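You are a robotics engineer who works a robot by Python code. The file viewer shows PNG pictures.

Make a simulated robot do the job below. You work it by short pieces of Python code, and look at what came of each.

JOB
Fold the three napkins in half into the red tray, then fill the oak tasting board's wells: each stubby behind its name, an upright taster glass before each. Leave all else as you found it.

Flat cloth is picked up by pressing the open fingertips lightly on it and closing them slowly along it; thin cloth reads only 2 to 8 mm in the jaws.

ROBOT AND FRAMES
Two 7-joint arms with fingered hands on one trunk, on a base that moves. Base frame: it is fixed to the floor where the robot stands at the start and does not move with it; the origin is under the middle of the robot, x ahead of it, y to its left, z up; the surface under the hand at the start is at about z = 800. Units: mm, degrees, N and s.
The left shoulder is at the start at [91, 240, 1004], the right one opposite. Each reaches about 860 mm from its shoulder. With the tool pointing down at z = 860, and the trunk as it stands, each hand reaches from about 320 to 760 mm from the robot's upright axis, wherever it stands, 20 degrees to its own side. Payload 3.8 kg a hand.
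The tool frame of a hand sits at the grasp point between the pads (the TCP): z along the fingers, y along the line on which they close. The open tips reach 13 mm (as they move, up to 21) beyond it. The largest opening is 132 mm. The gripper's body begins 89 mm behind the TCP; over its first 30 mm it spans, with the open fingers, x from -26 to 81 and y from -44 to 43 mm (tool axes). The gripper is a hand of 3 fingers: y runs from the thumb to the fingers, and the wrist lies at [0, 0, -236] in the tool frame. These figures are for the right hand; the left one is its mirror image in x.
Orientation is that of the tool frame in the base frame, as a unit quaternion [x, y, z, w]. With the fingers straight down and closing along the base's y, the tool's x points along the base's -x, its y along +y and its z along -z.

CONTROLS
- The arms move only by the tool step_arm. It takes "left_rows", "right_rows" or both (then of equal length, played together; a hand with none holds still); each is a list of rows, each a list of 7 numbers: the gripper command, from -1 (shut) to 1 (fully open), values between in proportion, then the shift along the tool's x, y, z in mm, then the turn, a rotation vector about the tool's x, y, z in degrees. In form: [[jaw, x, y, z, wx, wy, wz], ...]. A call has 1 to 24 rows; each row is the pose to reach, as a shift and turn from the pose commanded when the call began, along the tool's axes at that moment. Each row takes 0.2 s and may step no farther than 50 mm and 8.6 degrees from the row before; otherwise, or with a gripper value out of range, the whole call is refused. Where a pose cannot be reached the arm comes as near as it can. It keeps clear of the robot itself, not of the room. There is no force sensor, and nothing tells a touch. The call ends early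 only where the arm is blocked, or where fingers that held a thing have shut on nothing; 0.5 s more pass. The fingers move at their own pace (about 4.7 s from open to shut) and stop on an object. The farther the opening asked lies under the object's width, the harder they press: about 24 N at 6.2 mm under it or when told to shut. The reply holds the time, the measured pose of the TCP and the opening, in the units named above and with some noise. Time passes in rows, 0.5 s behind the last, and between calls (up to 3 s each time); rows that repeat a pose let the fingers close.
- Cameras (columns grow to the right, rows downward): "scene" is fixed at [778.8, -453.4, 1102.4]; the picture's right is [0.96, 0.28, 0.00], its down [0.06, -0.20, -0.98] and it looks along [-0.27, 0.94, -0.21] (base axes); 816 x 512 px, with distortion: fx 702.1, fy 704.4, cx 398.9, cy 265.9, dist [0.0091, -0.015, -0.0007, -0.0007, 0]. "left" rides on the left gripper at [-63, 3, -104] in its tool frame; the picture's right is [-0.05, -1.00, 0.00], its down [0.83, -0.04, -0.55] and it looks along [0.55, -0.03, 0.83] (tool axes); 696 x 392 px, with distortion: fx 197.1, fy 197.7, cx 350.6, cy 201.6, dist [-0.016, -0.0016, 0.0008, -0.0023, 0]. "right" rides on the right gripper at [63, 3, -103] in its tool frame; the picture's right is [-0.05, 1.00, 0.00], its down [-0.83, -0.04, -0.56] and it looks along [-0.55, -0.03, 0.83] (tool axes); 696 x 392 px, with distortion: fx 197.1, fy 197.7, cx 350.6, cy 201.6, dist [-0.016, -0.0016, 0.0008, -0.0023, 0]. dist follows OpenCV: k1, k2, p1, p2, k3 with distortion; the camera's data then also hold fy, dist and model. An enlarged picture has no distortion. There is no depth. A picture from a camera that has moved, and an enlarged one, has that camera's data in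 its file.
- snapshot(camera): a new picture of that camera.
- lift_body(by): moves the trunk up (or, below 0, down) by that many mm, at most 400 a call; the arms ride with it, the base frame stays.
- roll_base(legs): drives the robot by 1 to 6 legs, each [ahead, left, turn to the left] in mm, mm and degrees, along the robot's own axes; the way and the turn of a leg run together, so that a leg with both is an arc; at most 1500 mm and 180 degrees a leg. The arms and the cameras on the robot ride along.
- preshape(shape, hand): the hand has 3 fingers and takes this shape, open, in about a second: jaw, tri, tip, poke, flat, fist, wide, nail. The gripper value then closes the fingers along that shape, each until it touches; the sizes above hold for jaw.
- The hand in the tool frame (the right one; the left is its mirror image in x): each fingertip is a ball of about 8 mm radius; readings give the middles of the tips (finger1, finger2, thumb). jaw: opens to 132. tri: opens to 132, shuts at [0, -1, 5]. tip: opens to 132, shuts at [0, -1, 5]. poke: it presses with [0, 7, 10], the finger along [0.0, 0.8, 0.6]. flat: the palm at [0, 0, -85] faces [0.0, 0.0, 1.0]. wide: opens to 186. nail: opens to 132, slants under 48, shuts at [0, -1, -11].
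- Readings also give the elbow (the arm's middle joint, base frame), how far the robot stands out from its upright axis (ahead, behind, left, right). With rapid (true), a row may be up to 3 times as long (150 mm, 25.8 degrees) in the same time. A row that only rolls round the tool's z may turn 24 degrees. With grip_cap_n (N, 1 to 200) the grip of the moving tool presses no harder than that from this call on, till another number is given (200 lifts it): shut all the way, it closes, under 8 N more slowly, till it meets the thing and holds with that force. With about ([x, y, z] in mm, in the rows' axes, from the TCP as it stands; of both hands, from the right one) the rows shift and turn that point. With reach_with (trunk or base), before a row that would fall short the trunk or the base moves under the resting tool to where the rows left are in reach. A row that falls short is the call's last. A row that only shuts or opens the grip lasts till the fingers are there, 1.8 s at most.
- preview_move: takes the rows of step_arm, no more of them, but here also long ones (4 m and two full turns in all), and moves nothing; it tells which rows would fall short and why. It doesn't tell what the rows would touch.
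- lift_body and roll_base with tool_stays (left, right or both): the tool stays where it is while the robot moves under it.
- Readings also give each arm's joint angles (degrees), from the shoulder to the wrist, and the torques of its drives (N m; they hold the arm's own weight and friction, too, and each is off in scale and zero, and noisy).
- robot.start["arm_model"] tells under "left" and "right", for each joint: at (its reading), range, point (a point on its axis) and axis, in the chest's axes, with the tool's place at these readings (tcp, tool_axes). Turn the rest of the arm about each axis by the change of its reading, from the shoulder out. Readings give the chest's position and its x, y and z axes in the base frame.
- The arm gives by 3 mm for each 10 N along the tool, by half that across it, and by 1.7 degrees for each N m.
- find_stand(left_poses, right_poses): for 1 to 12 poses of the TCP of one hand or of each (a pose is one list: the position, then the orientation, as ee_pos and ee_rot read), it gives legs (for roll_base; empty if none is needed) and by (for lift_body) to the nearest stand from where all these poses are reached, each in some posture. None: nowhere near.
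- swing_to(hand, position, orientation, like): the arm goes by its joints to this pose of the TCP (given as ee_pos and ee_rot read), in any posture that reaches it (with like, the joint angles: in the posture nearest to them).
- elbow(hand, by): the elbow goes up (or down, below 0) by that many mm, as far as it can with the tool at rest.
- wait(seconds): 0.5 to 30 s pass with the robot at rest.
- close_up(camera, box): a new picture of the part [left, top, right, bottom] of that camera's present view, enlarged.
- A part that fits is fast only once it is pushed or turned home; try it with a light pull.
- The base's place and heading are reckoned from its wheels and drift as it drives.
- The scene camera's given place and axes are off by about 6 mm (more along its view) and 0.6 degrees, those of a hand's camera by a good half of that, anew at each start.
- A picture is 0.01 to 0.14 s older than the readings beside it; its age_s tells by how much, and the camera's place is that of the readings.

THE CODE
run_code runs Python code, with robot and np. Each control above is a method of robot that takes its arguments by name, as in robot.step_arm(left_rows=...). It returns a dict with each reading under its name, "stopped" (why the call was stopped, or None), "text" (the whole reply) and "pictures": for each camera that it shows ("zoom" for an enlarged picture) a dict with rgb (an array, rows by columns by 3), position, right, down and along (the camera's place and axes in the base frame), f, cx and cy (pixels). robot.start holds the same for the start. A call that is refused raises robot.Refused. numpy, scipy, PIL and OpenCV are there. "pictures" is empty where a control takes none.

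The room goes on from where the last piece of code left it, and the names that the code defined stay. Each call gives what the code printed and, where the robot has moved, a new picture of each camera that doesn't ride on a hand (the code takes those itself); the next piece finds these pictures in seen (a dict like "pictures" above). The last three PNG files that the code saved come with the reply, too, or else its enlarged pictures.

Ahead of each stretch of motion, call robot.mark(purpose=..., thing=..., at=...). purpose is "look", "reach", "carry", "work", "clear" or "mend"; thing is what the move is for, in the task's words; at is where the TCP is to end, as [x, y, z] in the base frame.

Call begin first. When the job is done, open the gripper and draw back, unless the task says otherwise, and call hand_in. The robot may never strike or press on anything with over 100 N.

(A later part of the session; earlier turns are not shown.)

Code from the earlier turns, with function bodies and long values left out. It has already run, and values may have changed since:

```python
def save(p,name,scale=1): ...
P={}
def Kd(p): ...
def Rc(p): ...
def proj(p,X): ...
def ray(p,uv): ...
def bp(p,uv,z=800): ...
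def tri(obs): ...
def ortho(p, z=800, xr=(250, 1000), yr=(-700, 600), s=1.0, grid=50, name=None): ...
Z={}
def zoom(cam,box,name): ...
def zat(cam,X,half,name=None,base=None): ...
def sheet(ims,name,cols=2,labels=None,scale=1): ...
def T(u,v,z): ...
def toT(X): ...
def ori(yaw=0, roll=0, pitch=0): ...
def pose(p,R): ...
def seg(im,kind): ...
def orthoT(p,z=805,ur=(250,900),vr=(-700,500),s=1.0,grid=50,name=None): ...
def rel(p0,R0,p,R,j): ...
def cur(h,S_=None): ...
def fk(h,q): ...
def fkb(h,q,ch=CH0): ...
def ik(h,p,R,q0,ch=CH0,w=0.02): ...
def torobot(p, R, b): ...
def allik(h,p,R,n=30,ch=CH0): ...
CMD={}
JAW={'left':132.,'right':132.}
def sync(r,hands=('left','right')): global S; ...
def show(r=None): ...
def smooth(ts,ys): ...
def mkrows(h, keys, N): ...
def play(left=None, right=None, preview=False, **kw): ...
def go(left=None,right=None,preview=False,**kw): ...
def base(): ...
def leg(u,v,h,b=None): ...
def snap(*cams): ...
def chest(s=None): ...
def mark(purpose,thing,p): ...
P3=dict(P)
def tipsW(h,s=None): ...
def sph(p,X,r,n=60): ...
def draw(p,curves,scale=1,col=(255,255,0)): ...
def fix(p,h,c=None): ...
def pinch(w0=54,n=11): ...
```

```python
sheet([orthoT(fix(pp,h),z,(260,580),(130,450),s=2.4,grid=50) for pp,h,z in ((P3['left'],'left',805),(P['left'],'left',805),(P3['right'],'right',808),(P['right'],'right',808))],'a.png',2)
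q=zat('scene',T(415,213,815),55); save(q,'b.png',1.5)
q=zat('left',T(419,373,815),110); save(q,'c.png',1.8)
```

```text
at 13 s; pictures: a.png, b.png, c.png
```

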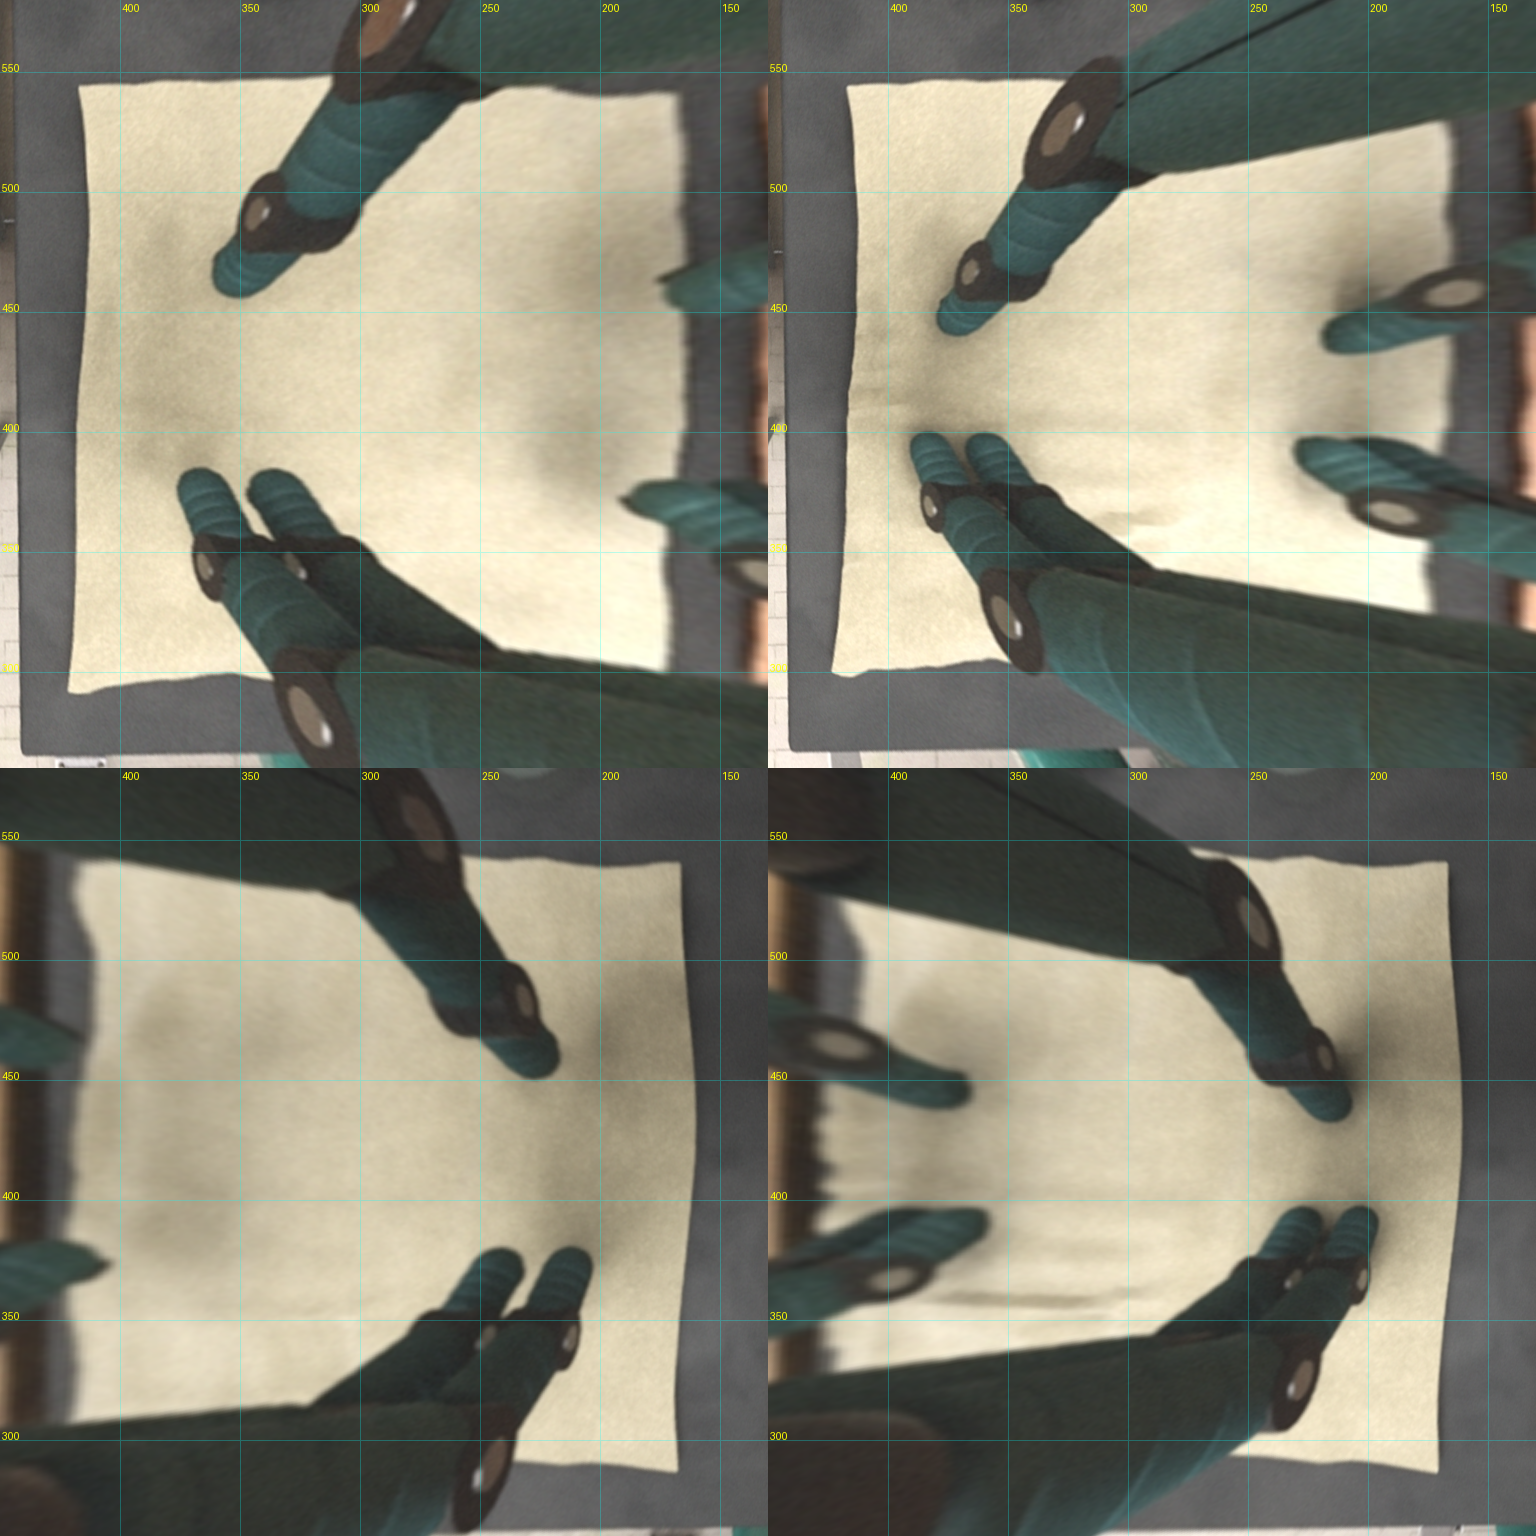

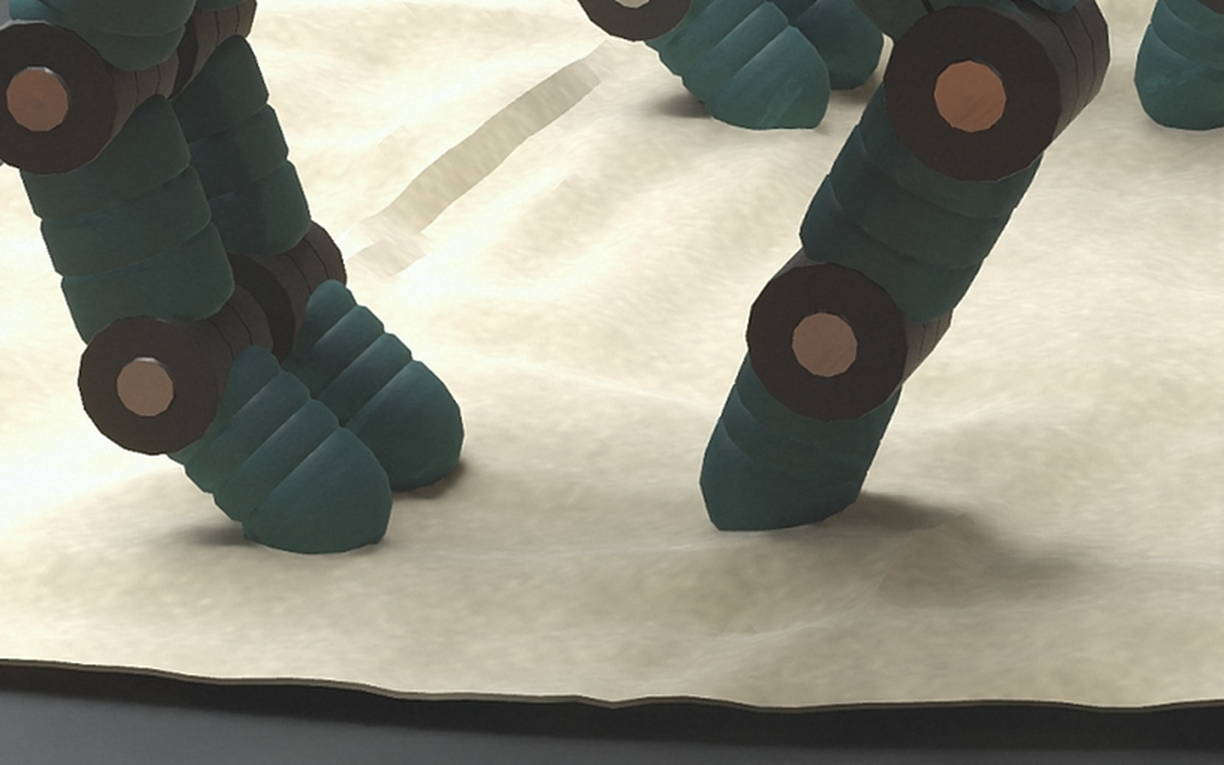

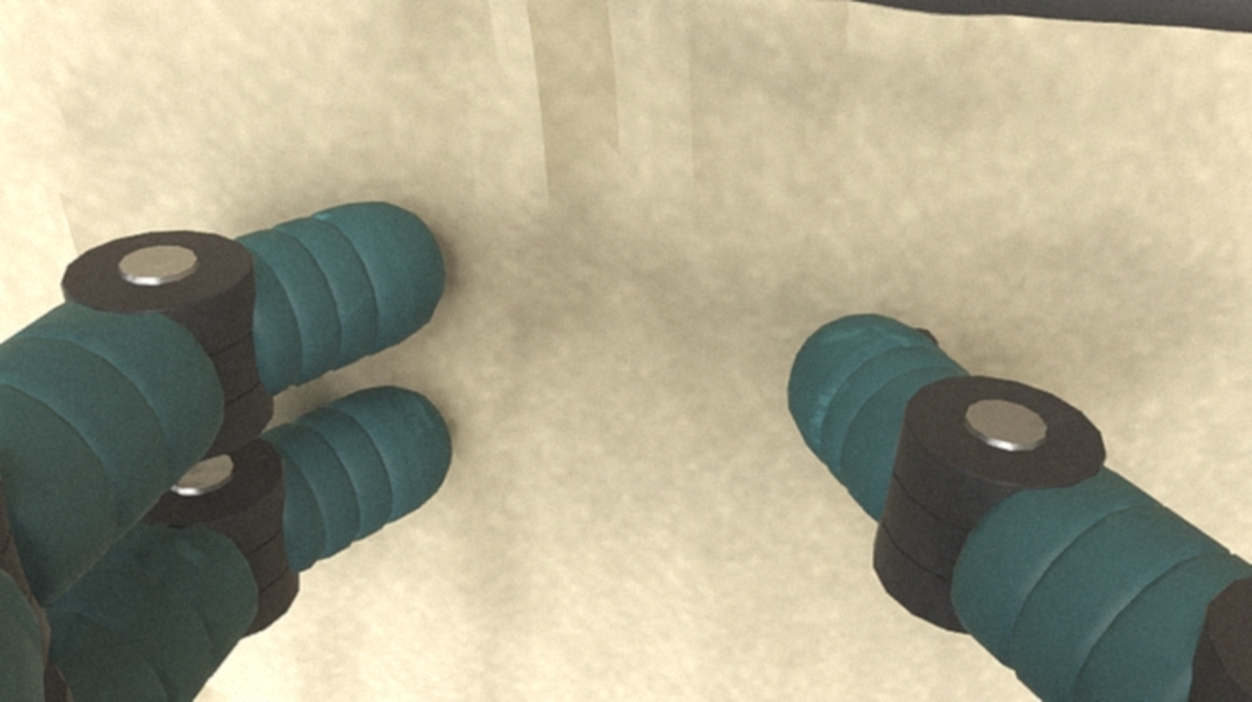

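```python
JAW['left']=35.4;JAW['right']=35.4
pl=T(419,373,812.3);pr=T(414.5,213,816.3)
ws=[35.4,31.5,27.5,23.5,19.5,15.5,9,0,0]
play(left=[(pl,ori(90),w) for w in ws],right=[(pr,ori(90),w) for w in ws]); show()
def look2(zl=805,zr=808,ur=(260,580),vr=(130,450),c=None):
    snap('scene','left','right')
    sheet([orthoT(fix(P[h],h),z,ur,vr,s=2.4,grid=50) for h,z in (('left',zl),('right',zr))],'b.png',2)
    q=zat('scene',T(417,260,825) if c is None else c,130); save(q,'a.png',1.5)
look2()
```

```text
!! t: 15.2
left_ee_pos: [352.5, 437.3, 815.4]
left_ee_rot: [0.764, -0.645, 0.0, 0.001]
left_width: 32.0
left_shape: jaw
left_fingertips: [[-12.4, 26.3, 5.9], [11.7, 25.2, 5.1], [-0.2, -26.7, 4.7]]
left_joint angles: [120.6, 80.9, -85.2, 109.7, -79.8, 82.5, 39.2]
left_joint torques: [10.18, 3.33, 3.69, -0.58, 0.23, 0.27, -0.02]
left_elbow: [81.2, 559.1, 1085.8]
right_ee_pos: [373.5, 278.9, 819.1]
right_ee_rot: [0.763, -0.646, -0.004, 0.0]
right_width: 31.5
right_shape: jaw
right_fingertips: [[12.3, 24.5, 6.0], [-11.7, 23.7, 5.8], [-0.7, -24.3, 4.5]]
right_joint angles: [125.9, 27.5, -76.3, 88.8, 95.7, -89.6, -75.7]
right_joint torques: [15.7, 3.41, 5.05, 0.8, 0.27, 0.09, 0.07]
right_elbow: [468.1, -6.0, 1053.1]
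left joints allow a turn about the tool's z of: [210.0, -130.0]
right joints allow a turn about the tool's z of: [250.0, -90.0]
trunk travel left (down, up): [-314.0, 167.0]
robot x, y, heading: [0.5, -0.4, 24.8]
stands out: [570.0, 290.0, 540.0, 300.0]
chest position: [48.1, 22.2, 1014.7]
chest axes: [[0.7708, 0.3613, -0.5247], [-0.4243, 0.9055, 0.0002], [0.4752, 0.2225, 0.8513]]
stopped in row 2 (left hand): the held thing left the tool; the commanded pose is now the measured one
t 15.2 stopped stopped in row 2 (left hand): the held thing left the tool; the commanded pose is now the measured one base [0.5, -0.4, 24.8] chest [48.1, 22.2, 1014.7]
  left T [420.5 372.4 815.4] dcmd [0. 0. 0.] drot [0. 0. 0.] w 32.0 q [121, 81, -85, 110, -80, 82, 39]
     tips [[-12.4, 26.3, 5.9], [11.7, 25.2, 5.1], [-0.2, -26.7, 4.7]] tq [10.18, 3.33, 3.69, -0.58, 0.23, 0.27, -0.02]
  right T [414.8 212.7 819.1] dcmd [0. 0. 0.] drot [0. 0. 0.] w 31.5 q [126, 28, -76, 89, 96, -90, -76]
     tips [[12.3, 24.5, 6.0], [-11.7, 23.7, 5.8], [-0.7, -24.3, 4.5]] tq [15.7, 3.41, 5.05, 0.8, 0.27, 0.09, 0.07]
at 15 s; pictures: scene, b.png, a.png
```

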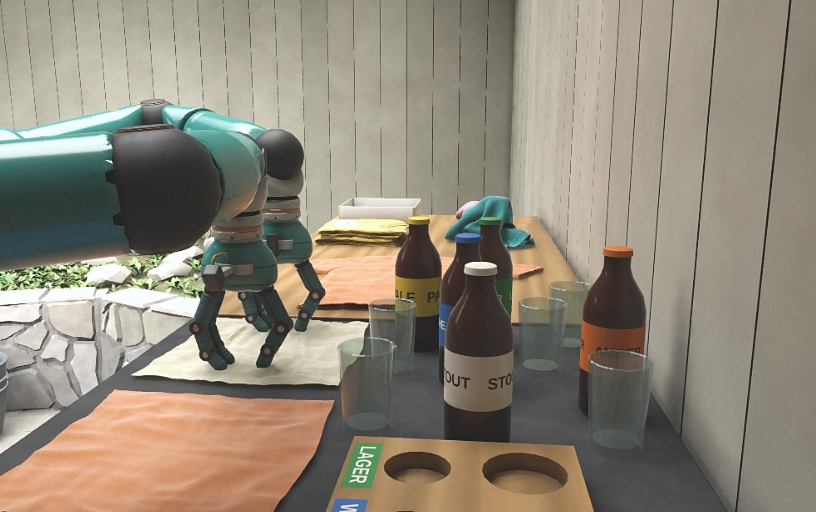

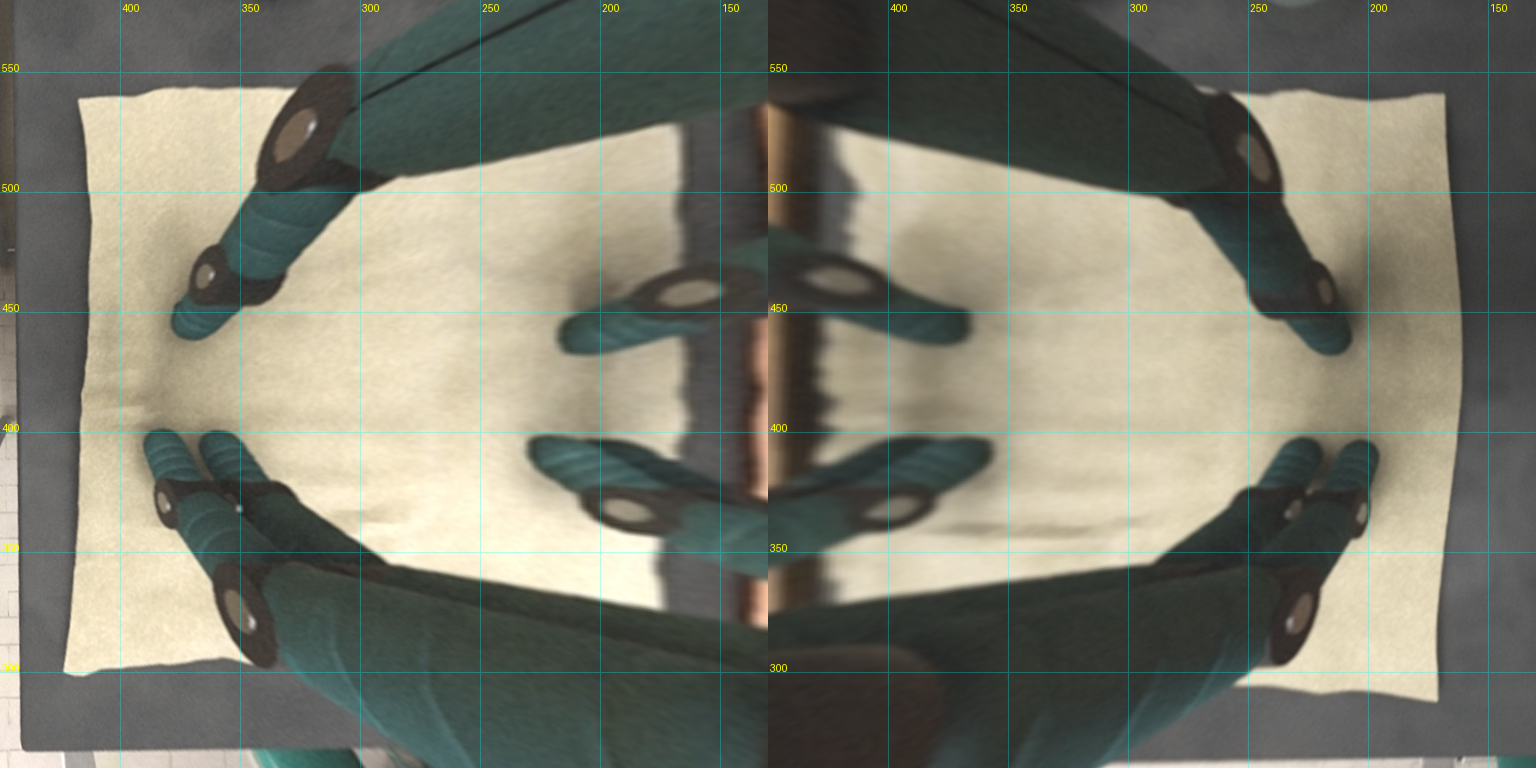

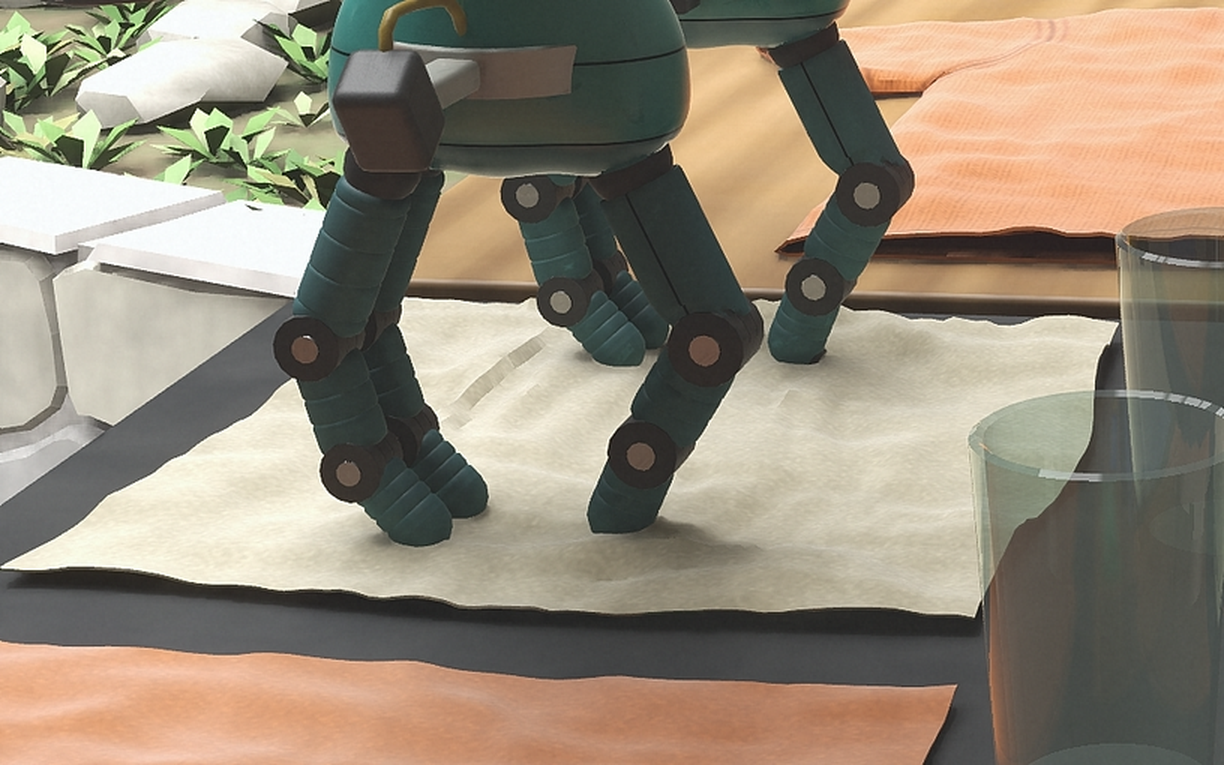

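```python
pl=T(419.5,373,812.8);pr=T(414.5,213,816.5)
play(left=[(pl,ori(90),0)]*3,right=[(pr,ori(90),0)]*3); show()
look2()
```

```text
t 16.4 stopped None base [0.5, -0.4, 24.8] chest [47.3, 21.8, 1015.1]
  left T [417.8 372.4 814.9] dcmd [-1.7 -0.6  2.1] drot [-0.2 -0.  -0.1] w 15.0 q [120, 81, -85, 110, -80, 82, 39]
     tips [[-12.9, 13.9, 4.6], [11.6, 24.9, 6.2], [-0.2, -14.0, 5.0]] tq [9.02, 4.33, 2.62, -1.29, -0.55, 0.12, 0.11]
  right T [412.  213.  818.9] dcmd [-2.5 -0.   2.4] drot [-0.2  0.1  0.1] w 14.0 q [126, 27, -76, 88, 96, -90, -76]
     tips [[11.7, 21.6, 5.8], [-12.0, 17.8, 4.6], [-0.1, -11.3, 4.6]] tq [13.99, 5.06, 3.5, -0.76, -1.04, 0.02, 0.08]
at 17 s; pictures: scene, b.png, a.png
```

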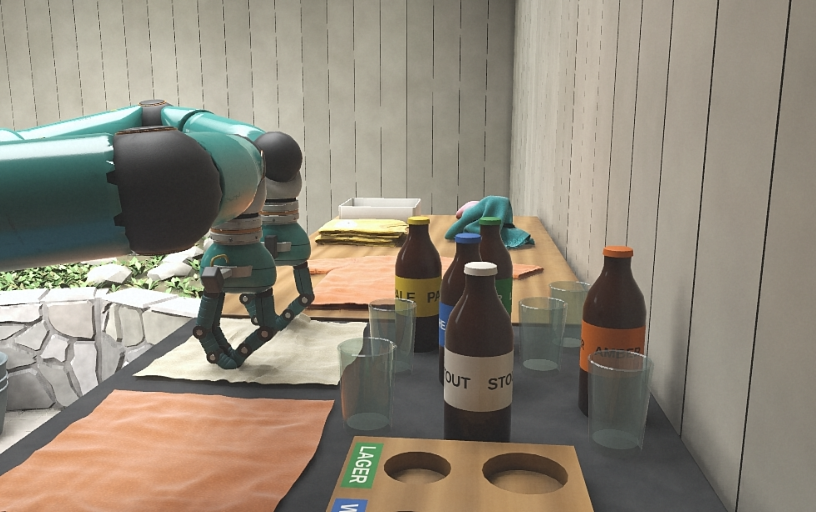

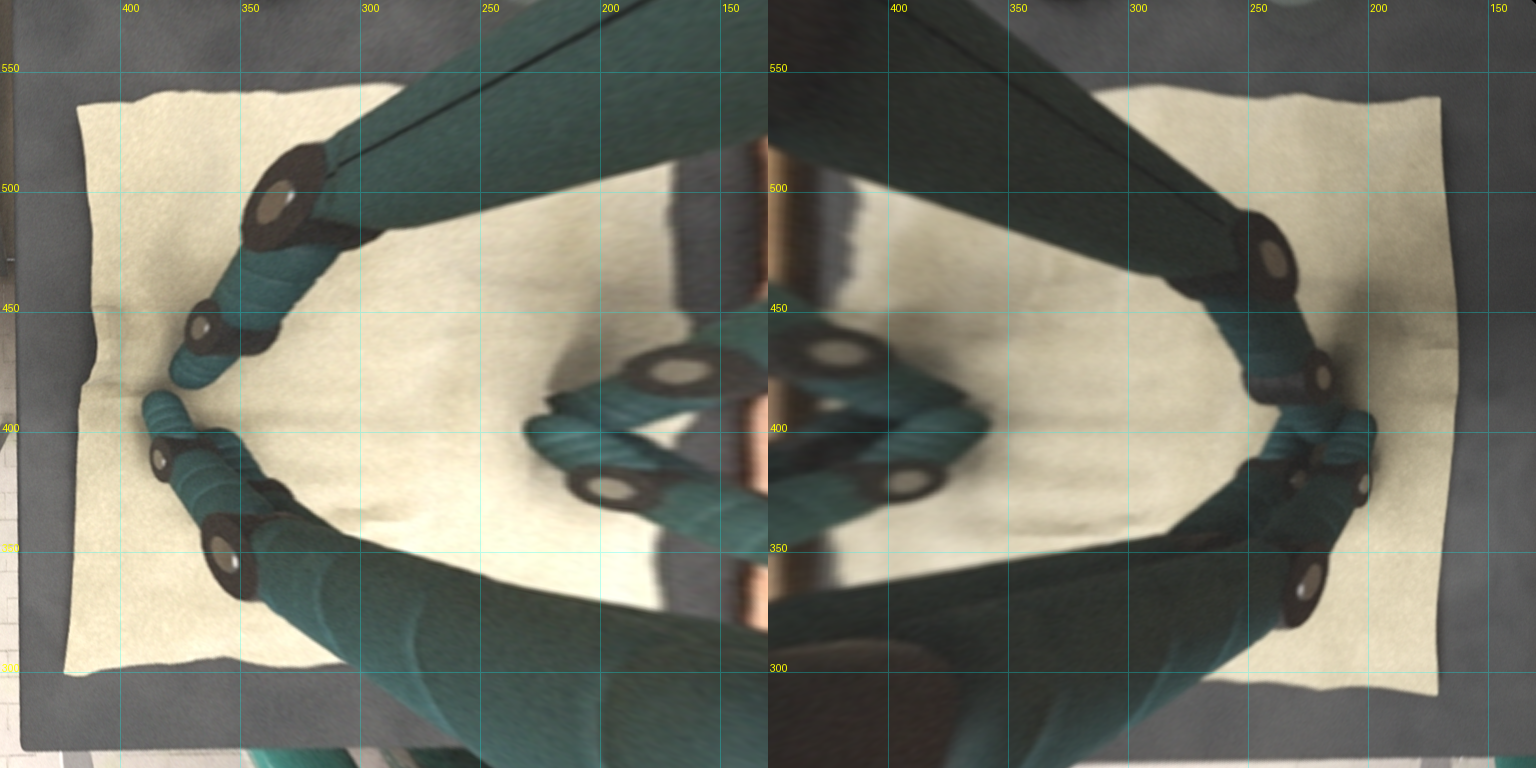

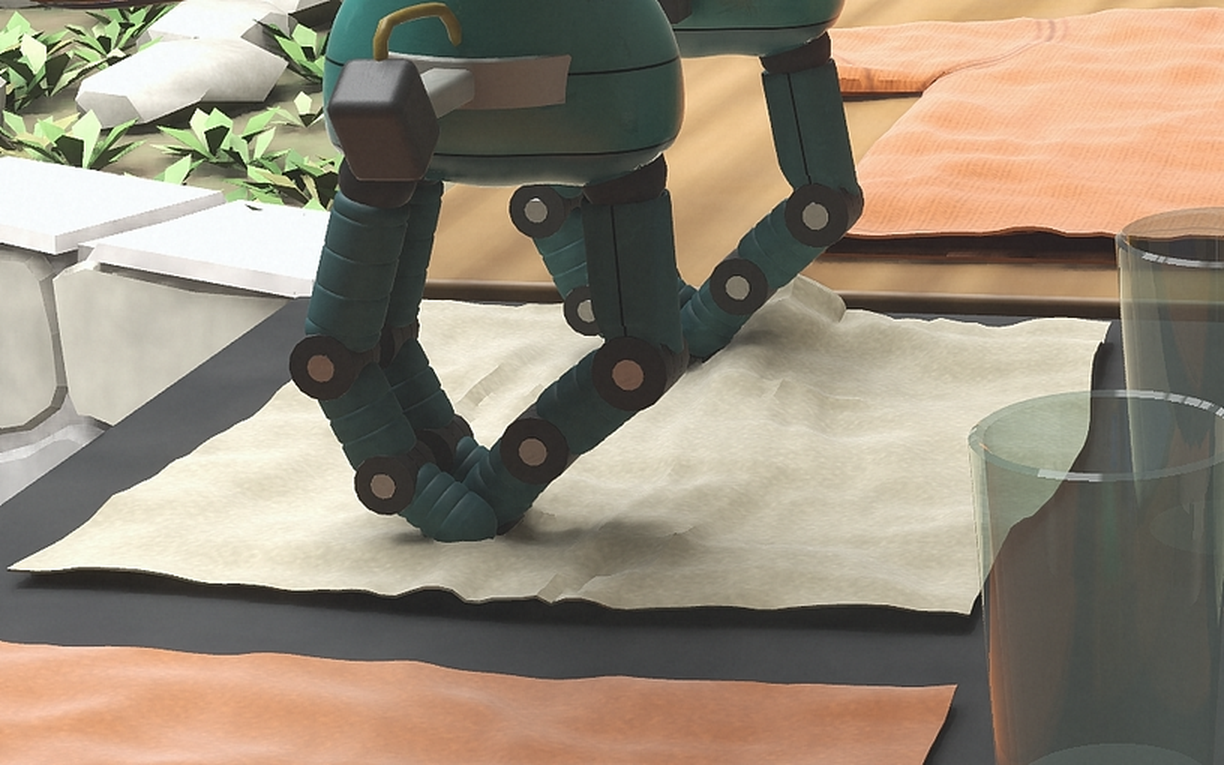

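```python
mark('mend','cream napkin',T(419,373,815.6))
go(left=[(2,T(419,373,826),None,10),(14,T(419,373,826),None,90),(17,T(419,373,815.6),None,90)],
   right=[(2,T(414.5,213,830),None,10),(14,T(414.5,213,830),None,90),(17,T(414.5,213,819.5),None,90)]); show()
look2()
```

```text
t 23.7 stopped None base [0.5, -0.4, 24.8] chest [47.8, 22.4, 1014.8]
  left T [418.  373.8 814.6] dcmd [-1.   0.8 -1. ] drot [ 0.  -0.2 -0.1] w 86.5 q [120, 81, -85, 110, -80, 82, 39]
     tips [[-12.1, 53.1, 5.2], [12.0, 52.9, 5.2], [-0.7, -53.5, 4.4]] tq [10.99, 3.73, 4.25, -1.59, 0.15, 0.12, -0.02]
  right T [414.1 213.1 818.6] dcmd [-0.4  0.1 -0.9] drot [-0.1  0.1  0.1] w 87.0 q [126, 27, -76, 88, 95, -90, -76]
     tips [[12.1, 52.0, 4.8], [-12.0, 53.0, 5.3], [0.2, -54.2, 3.9]] tq [15.88, 4.72, 5.72, -0.06, 0.17, -0.04, -0.01]
at 24 s; pictures: scene, b.png, a.png
```

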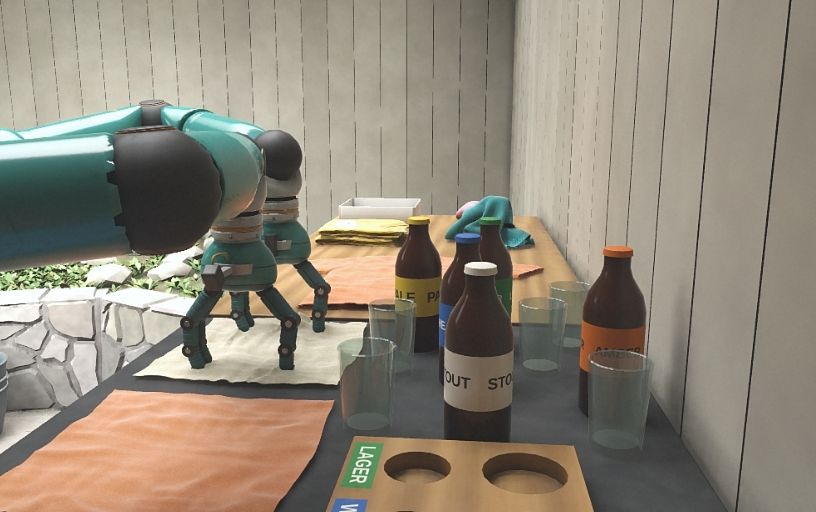

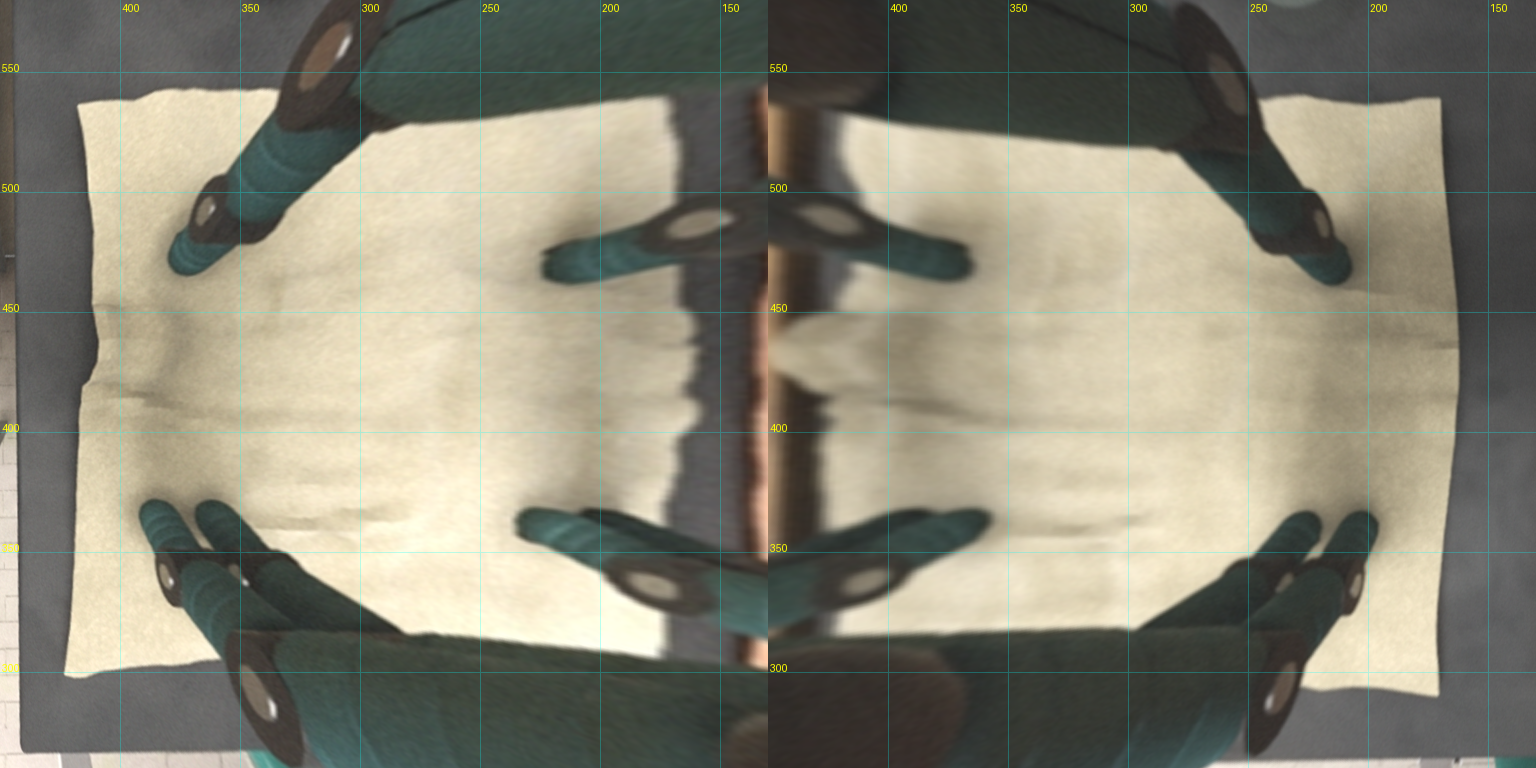

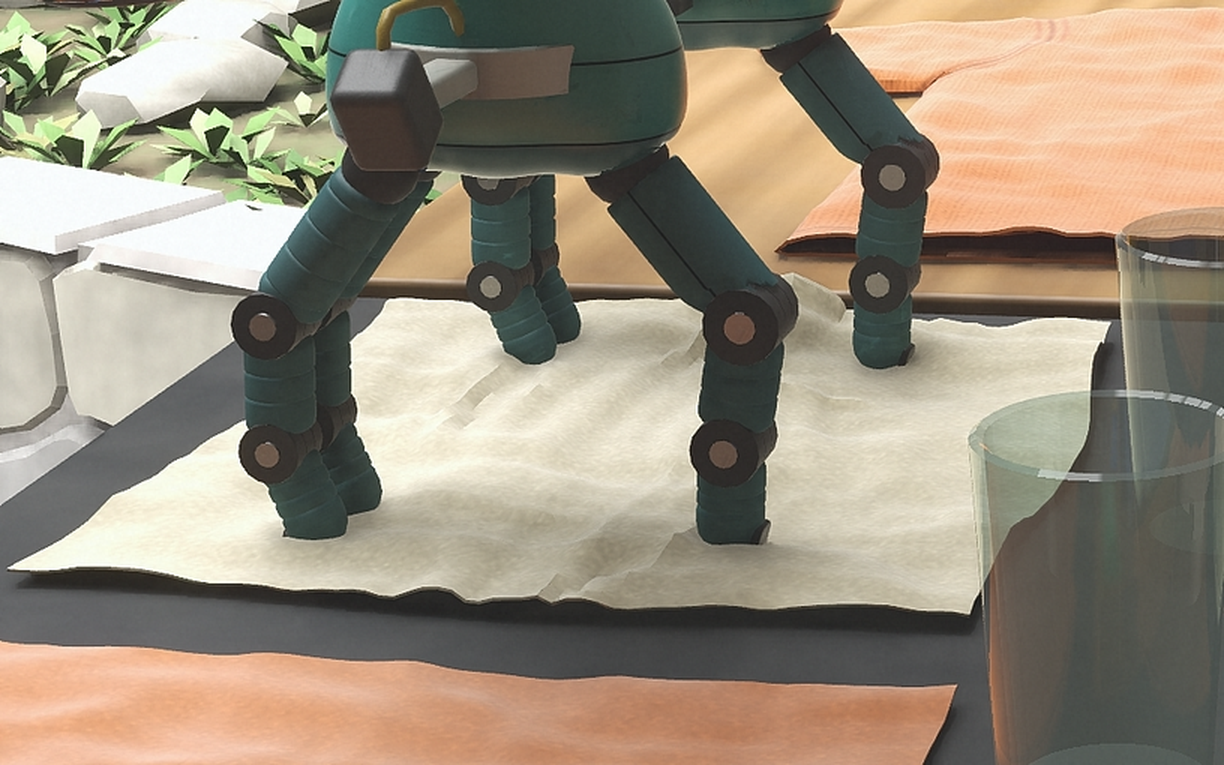

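```python
mark('work','cream napkin',CMD['left'][0])
def closeto(ws): return play(left=[(*CMD['left'],w) for w in ws],right=[(*CMD['right'],w) for w in ws])
closeto(np.linspace(90,58,10)[1:]); show()
look2()
```

```text
t 27.0 stopped None base [0.5, -0.4, 24.8] chest [47.8, 22.5, 1014.8]
  left T [418.2 373.9 814.9] dcmd [-0.8  0.9 -0.7] drot [ 0.  -0.2 -0.1] w 57.5 q [120, 81, -85, 110, -80, 82, 39]
     tips [[-11.6, 35.9, 4.9], [12.3, 37.3, 4.5], [0.5, -38.1, 4.1]] tq [10.89, 3.32, 4.29, -1.5, -0.02, -0.03, 0.05]
  right T [414.7 213.1 819. ] dcmd [ 0.2  0.1 -0.5] drot [-0.1  0.1 -0.1] w 57.0 q [126, 27, -76, 88, 96, -90, -76]
     tips [[12.5, 35.5, 5.3], [-12.0, 36.9, 4.9], [-0.1, -38.1, 4.4]] tq [16.18, 3.84, 5.32, 0.43, 0.19, -0.11, 0.04]
at 27 s; pictures: scene, b.png, a.png
```

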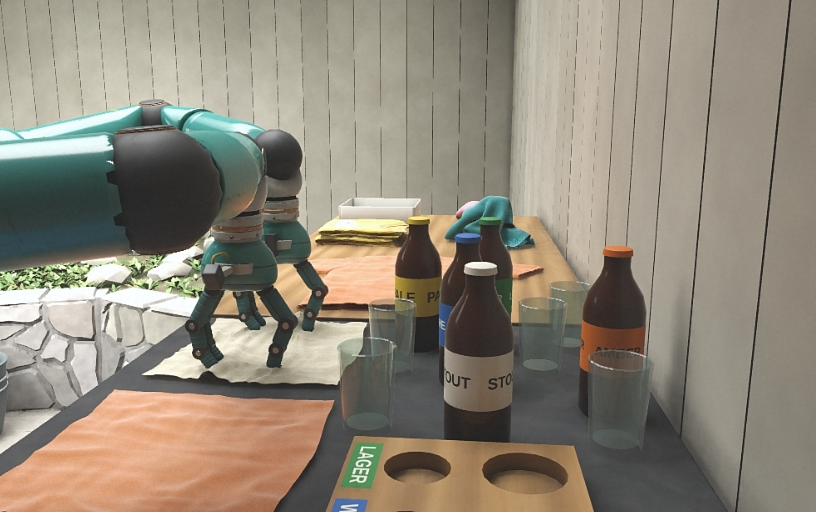

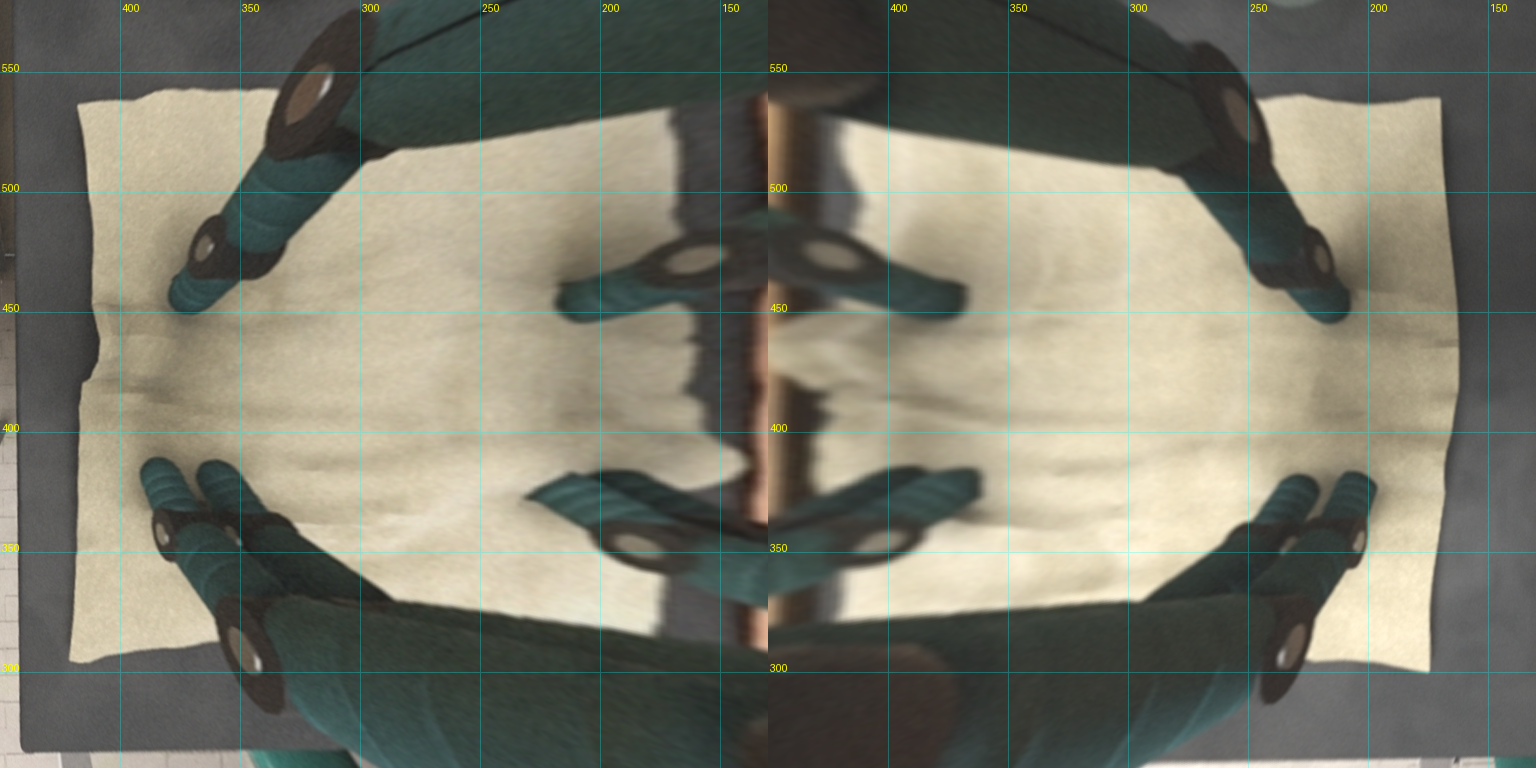

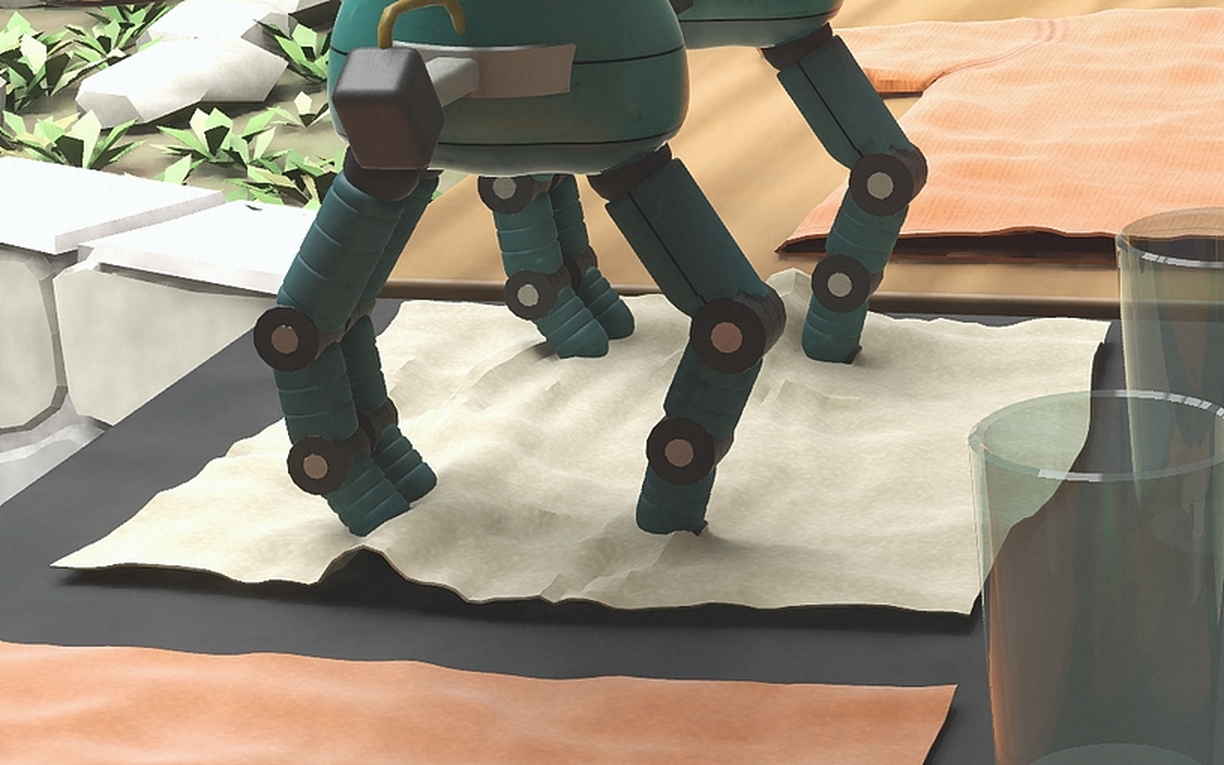

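```python
q=zat('scene',T(410,213,812),62); save(q,'a.png',1.7)
q=zat('left',T(415,213,812),58); save(q,'b.png',1.9)
q=zat('right',T(419,373,812),58); save(q,'c.png',1.9)
```

```text
at 27 s; pictures: a.png, b.png, c.png
```

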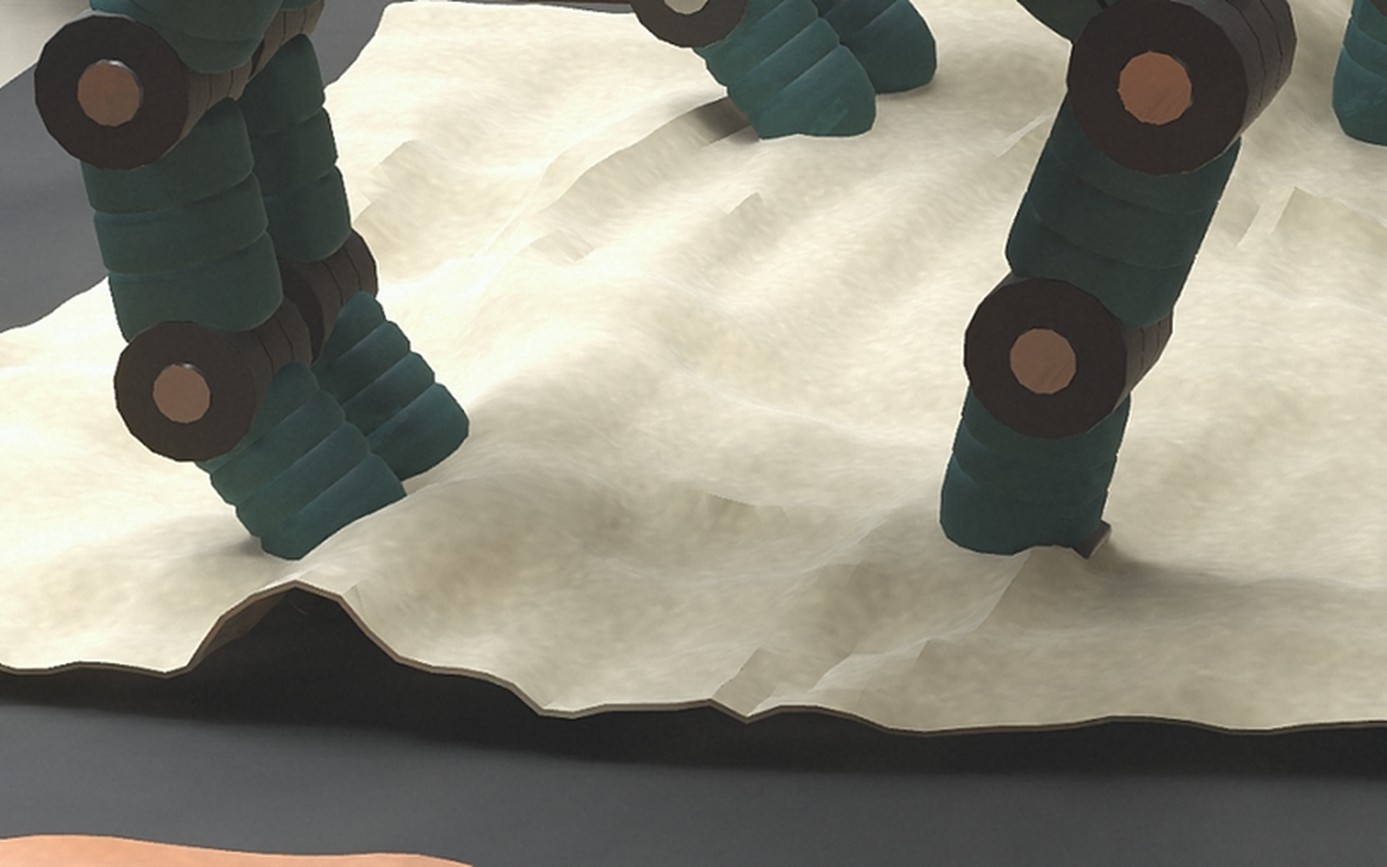

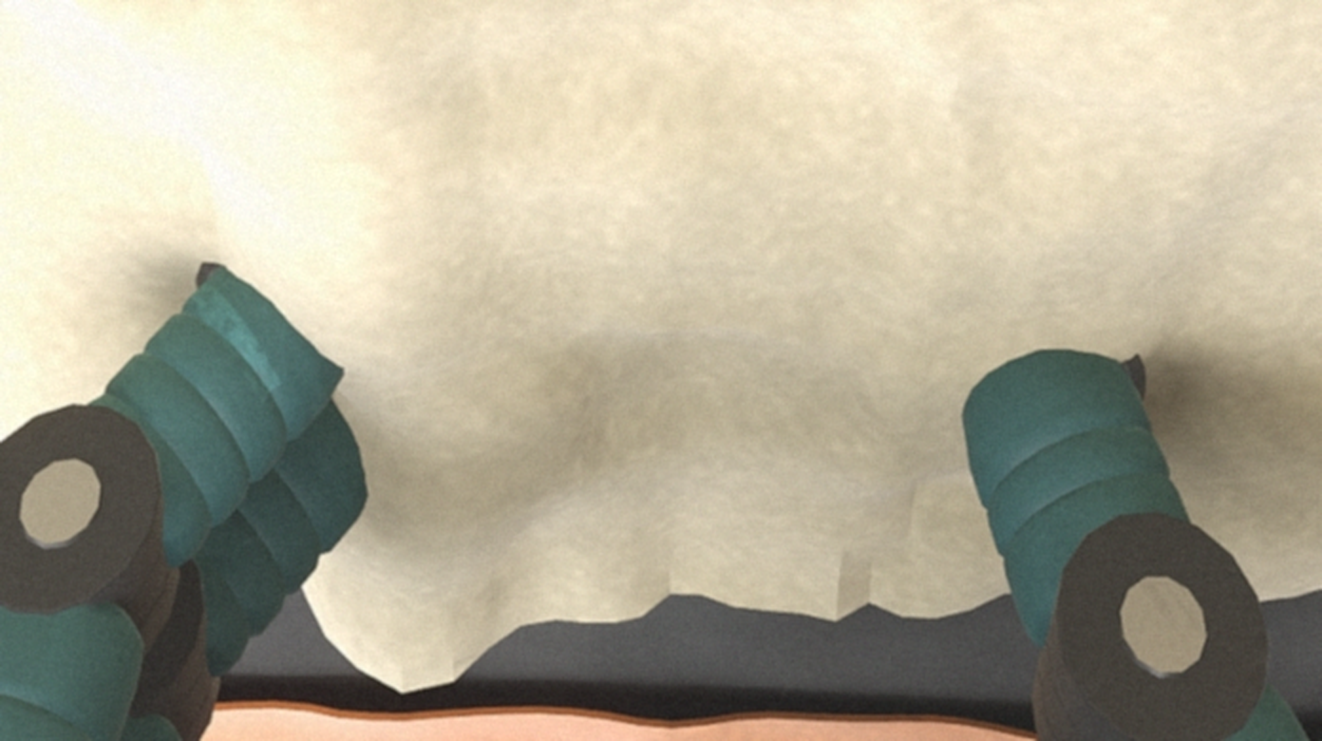

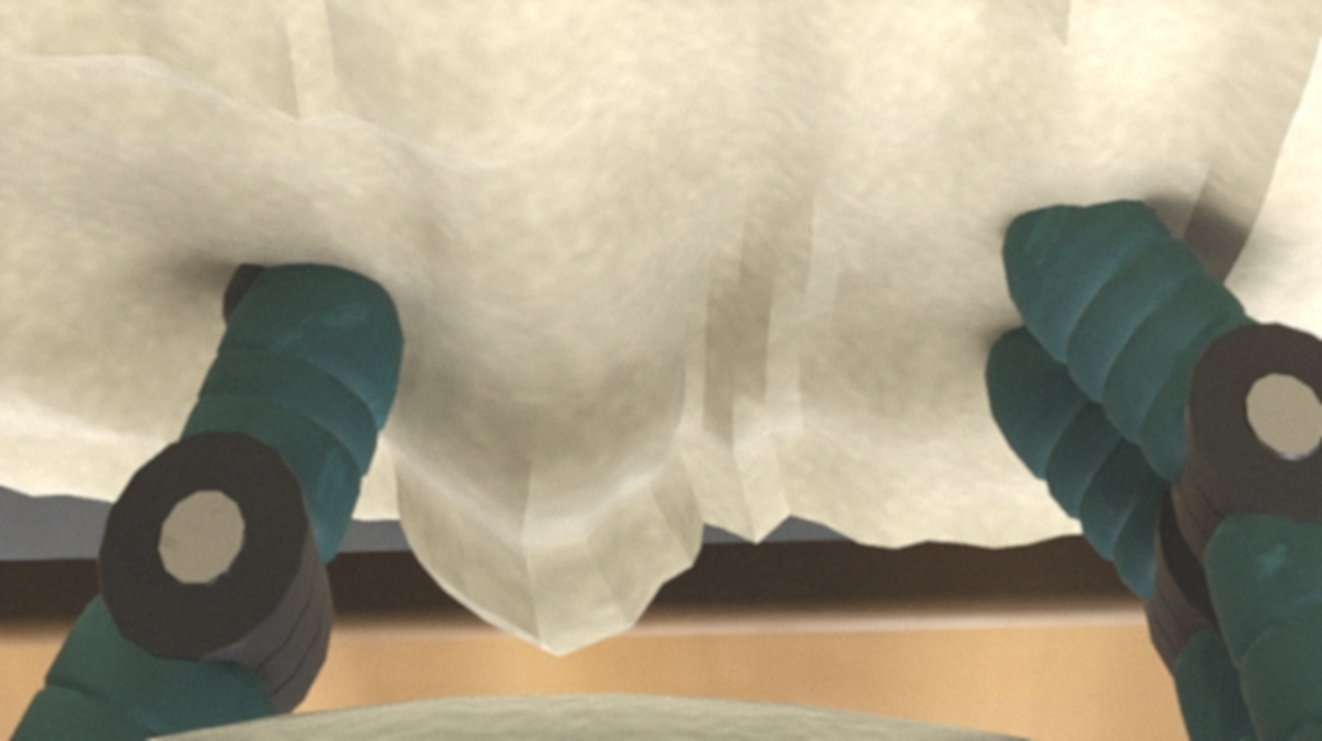

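```python
pl=T(419,373,814.0);pr=T(414.5,213,818.6)
ws=np.linspace(58,30,9)
play(left=[(pl,ori(90,0.8),w) for w in ws],right=[(pr,ori(90,0.8),w) for w in ws]); show()
look2()
q=zat('right',T(419,373,812),58); q2=zat('left',T(415,213,812),58); sheet([q['rgb'],q2['rgb']],'c.png',2)
```

```text
!! t: 32.2
left_ee_pos: [349.9, 437.6, 815.3]
left_ee_rot: [0.763, -0.646, -0.003, 0.004]
left_width: 31.5
left_shape: jaw
left_fingertips: [[-12.5, 25.1, 6.3], [11.7, 25.5, 6.0], [0.0, -25.7, 4.1]]
left_joint angles: [120.1, 80.9, -84.7, 109.6, -79.5, 83.1, 39.0]
left_joint torques: [10.97, 3.9, 4.22, -1.77, -0.04, -0.01, -0.05]
left_elbow: [81.1, 558.9, 1083.9]
right_ee_pos: [372.9, 278.8, 819.1]
right_ee_rot: [0.763, -0.646, -0.002, 0.005]
right_width: 30.0
right_shape: jaw
right_fingertips: [[12.0, 24.1, 6.0], [-12.2, 23.4, 6.1], [-0.5, -24.2, 3.9]]
right_joint angles: [125.7, 27.1, -76.0, 88.1, 95.8, -90.3, -76.0]
right_joint torques: [15.98, 4.4, 5.58, 0.91, 0.22, 0.03, 0.04]
right_elbow: [467.0, -4.0, 1051.0]
left joints allow a turn about the tool's z of: [210.0, -130.0]
right joints allow a turn about the tool's z of: [250.0, -90.0]
trunk travel left (down, up): [-314.0, 167.0]
robot x, y, heading: [0.4, -0.4, 24.8]
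stands out: [570.0, 290.0, 540.0, 300.0]
chest position: [47.7, 22.3, 1014.8]
chest axes: [[0.7709, 0.3613, -0.5245], [-0.4244, 0.9055, 0.0001], [0.4749, 0.2225, 0.8514]]
stopped in row 9 (right hand): the held thing left the tool; the commanded pose is now the measured one
t 32.2 stopped stopped in row 9 (right hand): the held thing left the tool; the commanded pose is now the measured one base [0.4, -0.4, 24.8] chest [47.7, 22.3, 1014.8]
  left T [418.  373.1 815.3] dcmd [0. 0. 0.] drot [0. 0. 0.] w 31.5 q [120, 81, -85, 110, -80, 83, 39]
     tips [[-12.5, 25.1, 6.3], [11.7, 25.5, 6.0], [0.0, -25.7, 4.1]] tq [10.97, 3.9, 4.22, -1.77, -0.04, -0.01, -0.05]
  right T [414.2 212.7 819.1] dcmd [0. 0. 0.] drot [0. 0. 0.] w 30.0 q [126, 27, -76, 88, 96, -90, -76]
     tips [[12.0, 24.1, 6.0], [-12.2, 23.4, 6.1], [-0.5, -24.2, 3.9]] tq [15.98, 4.4, 5.58, 0.91, 0.22, 0.03, 0.04]
at 32 s; pictures: scene, b.png, a.png, c.png
```

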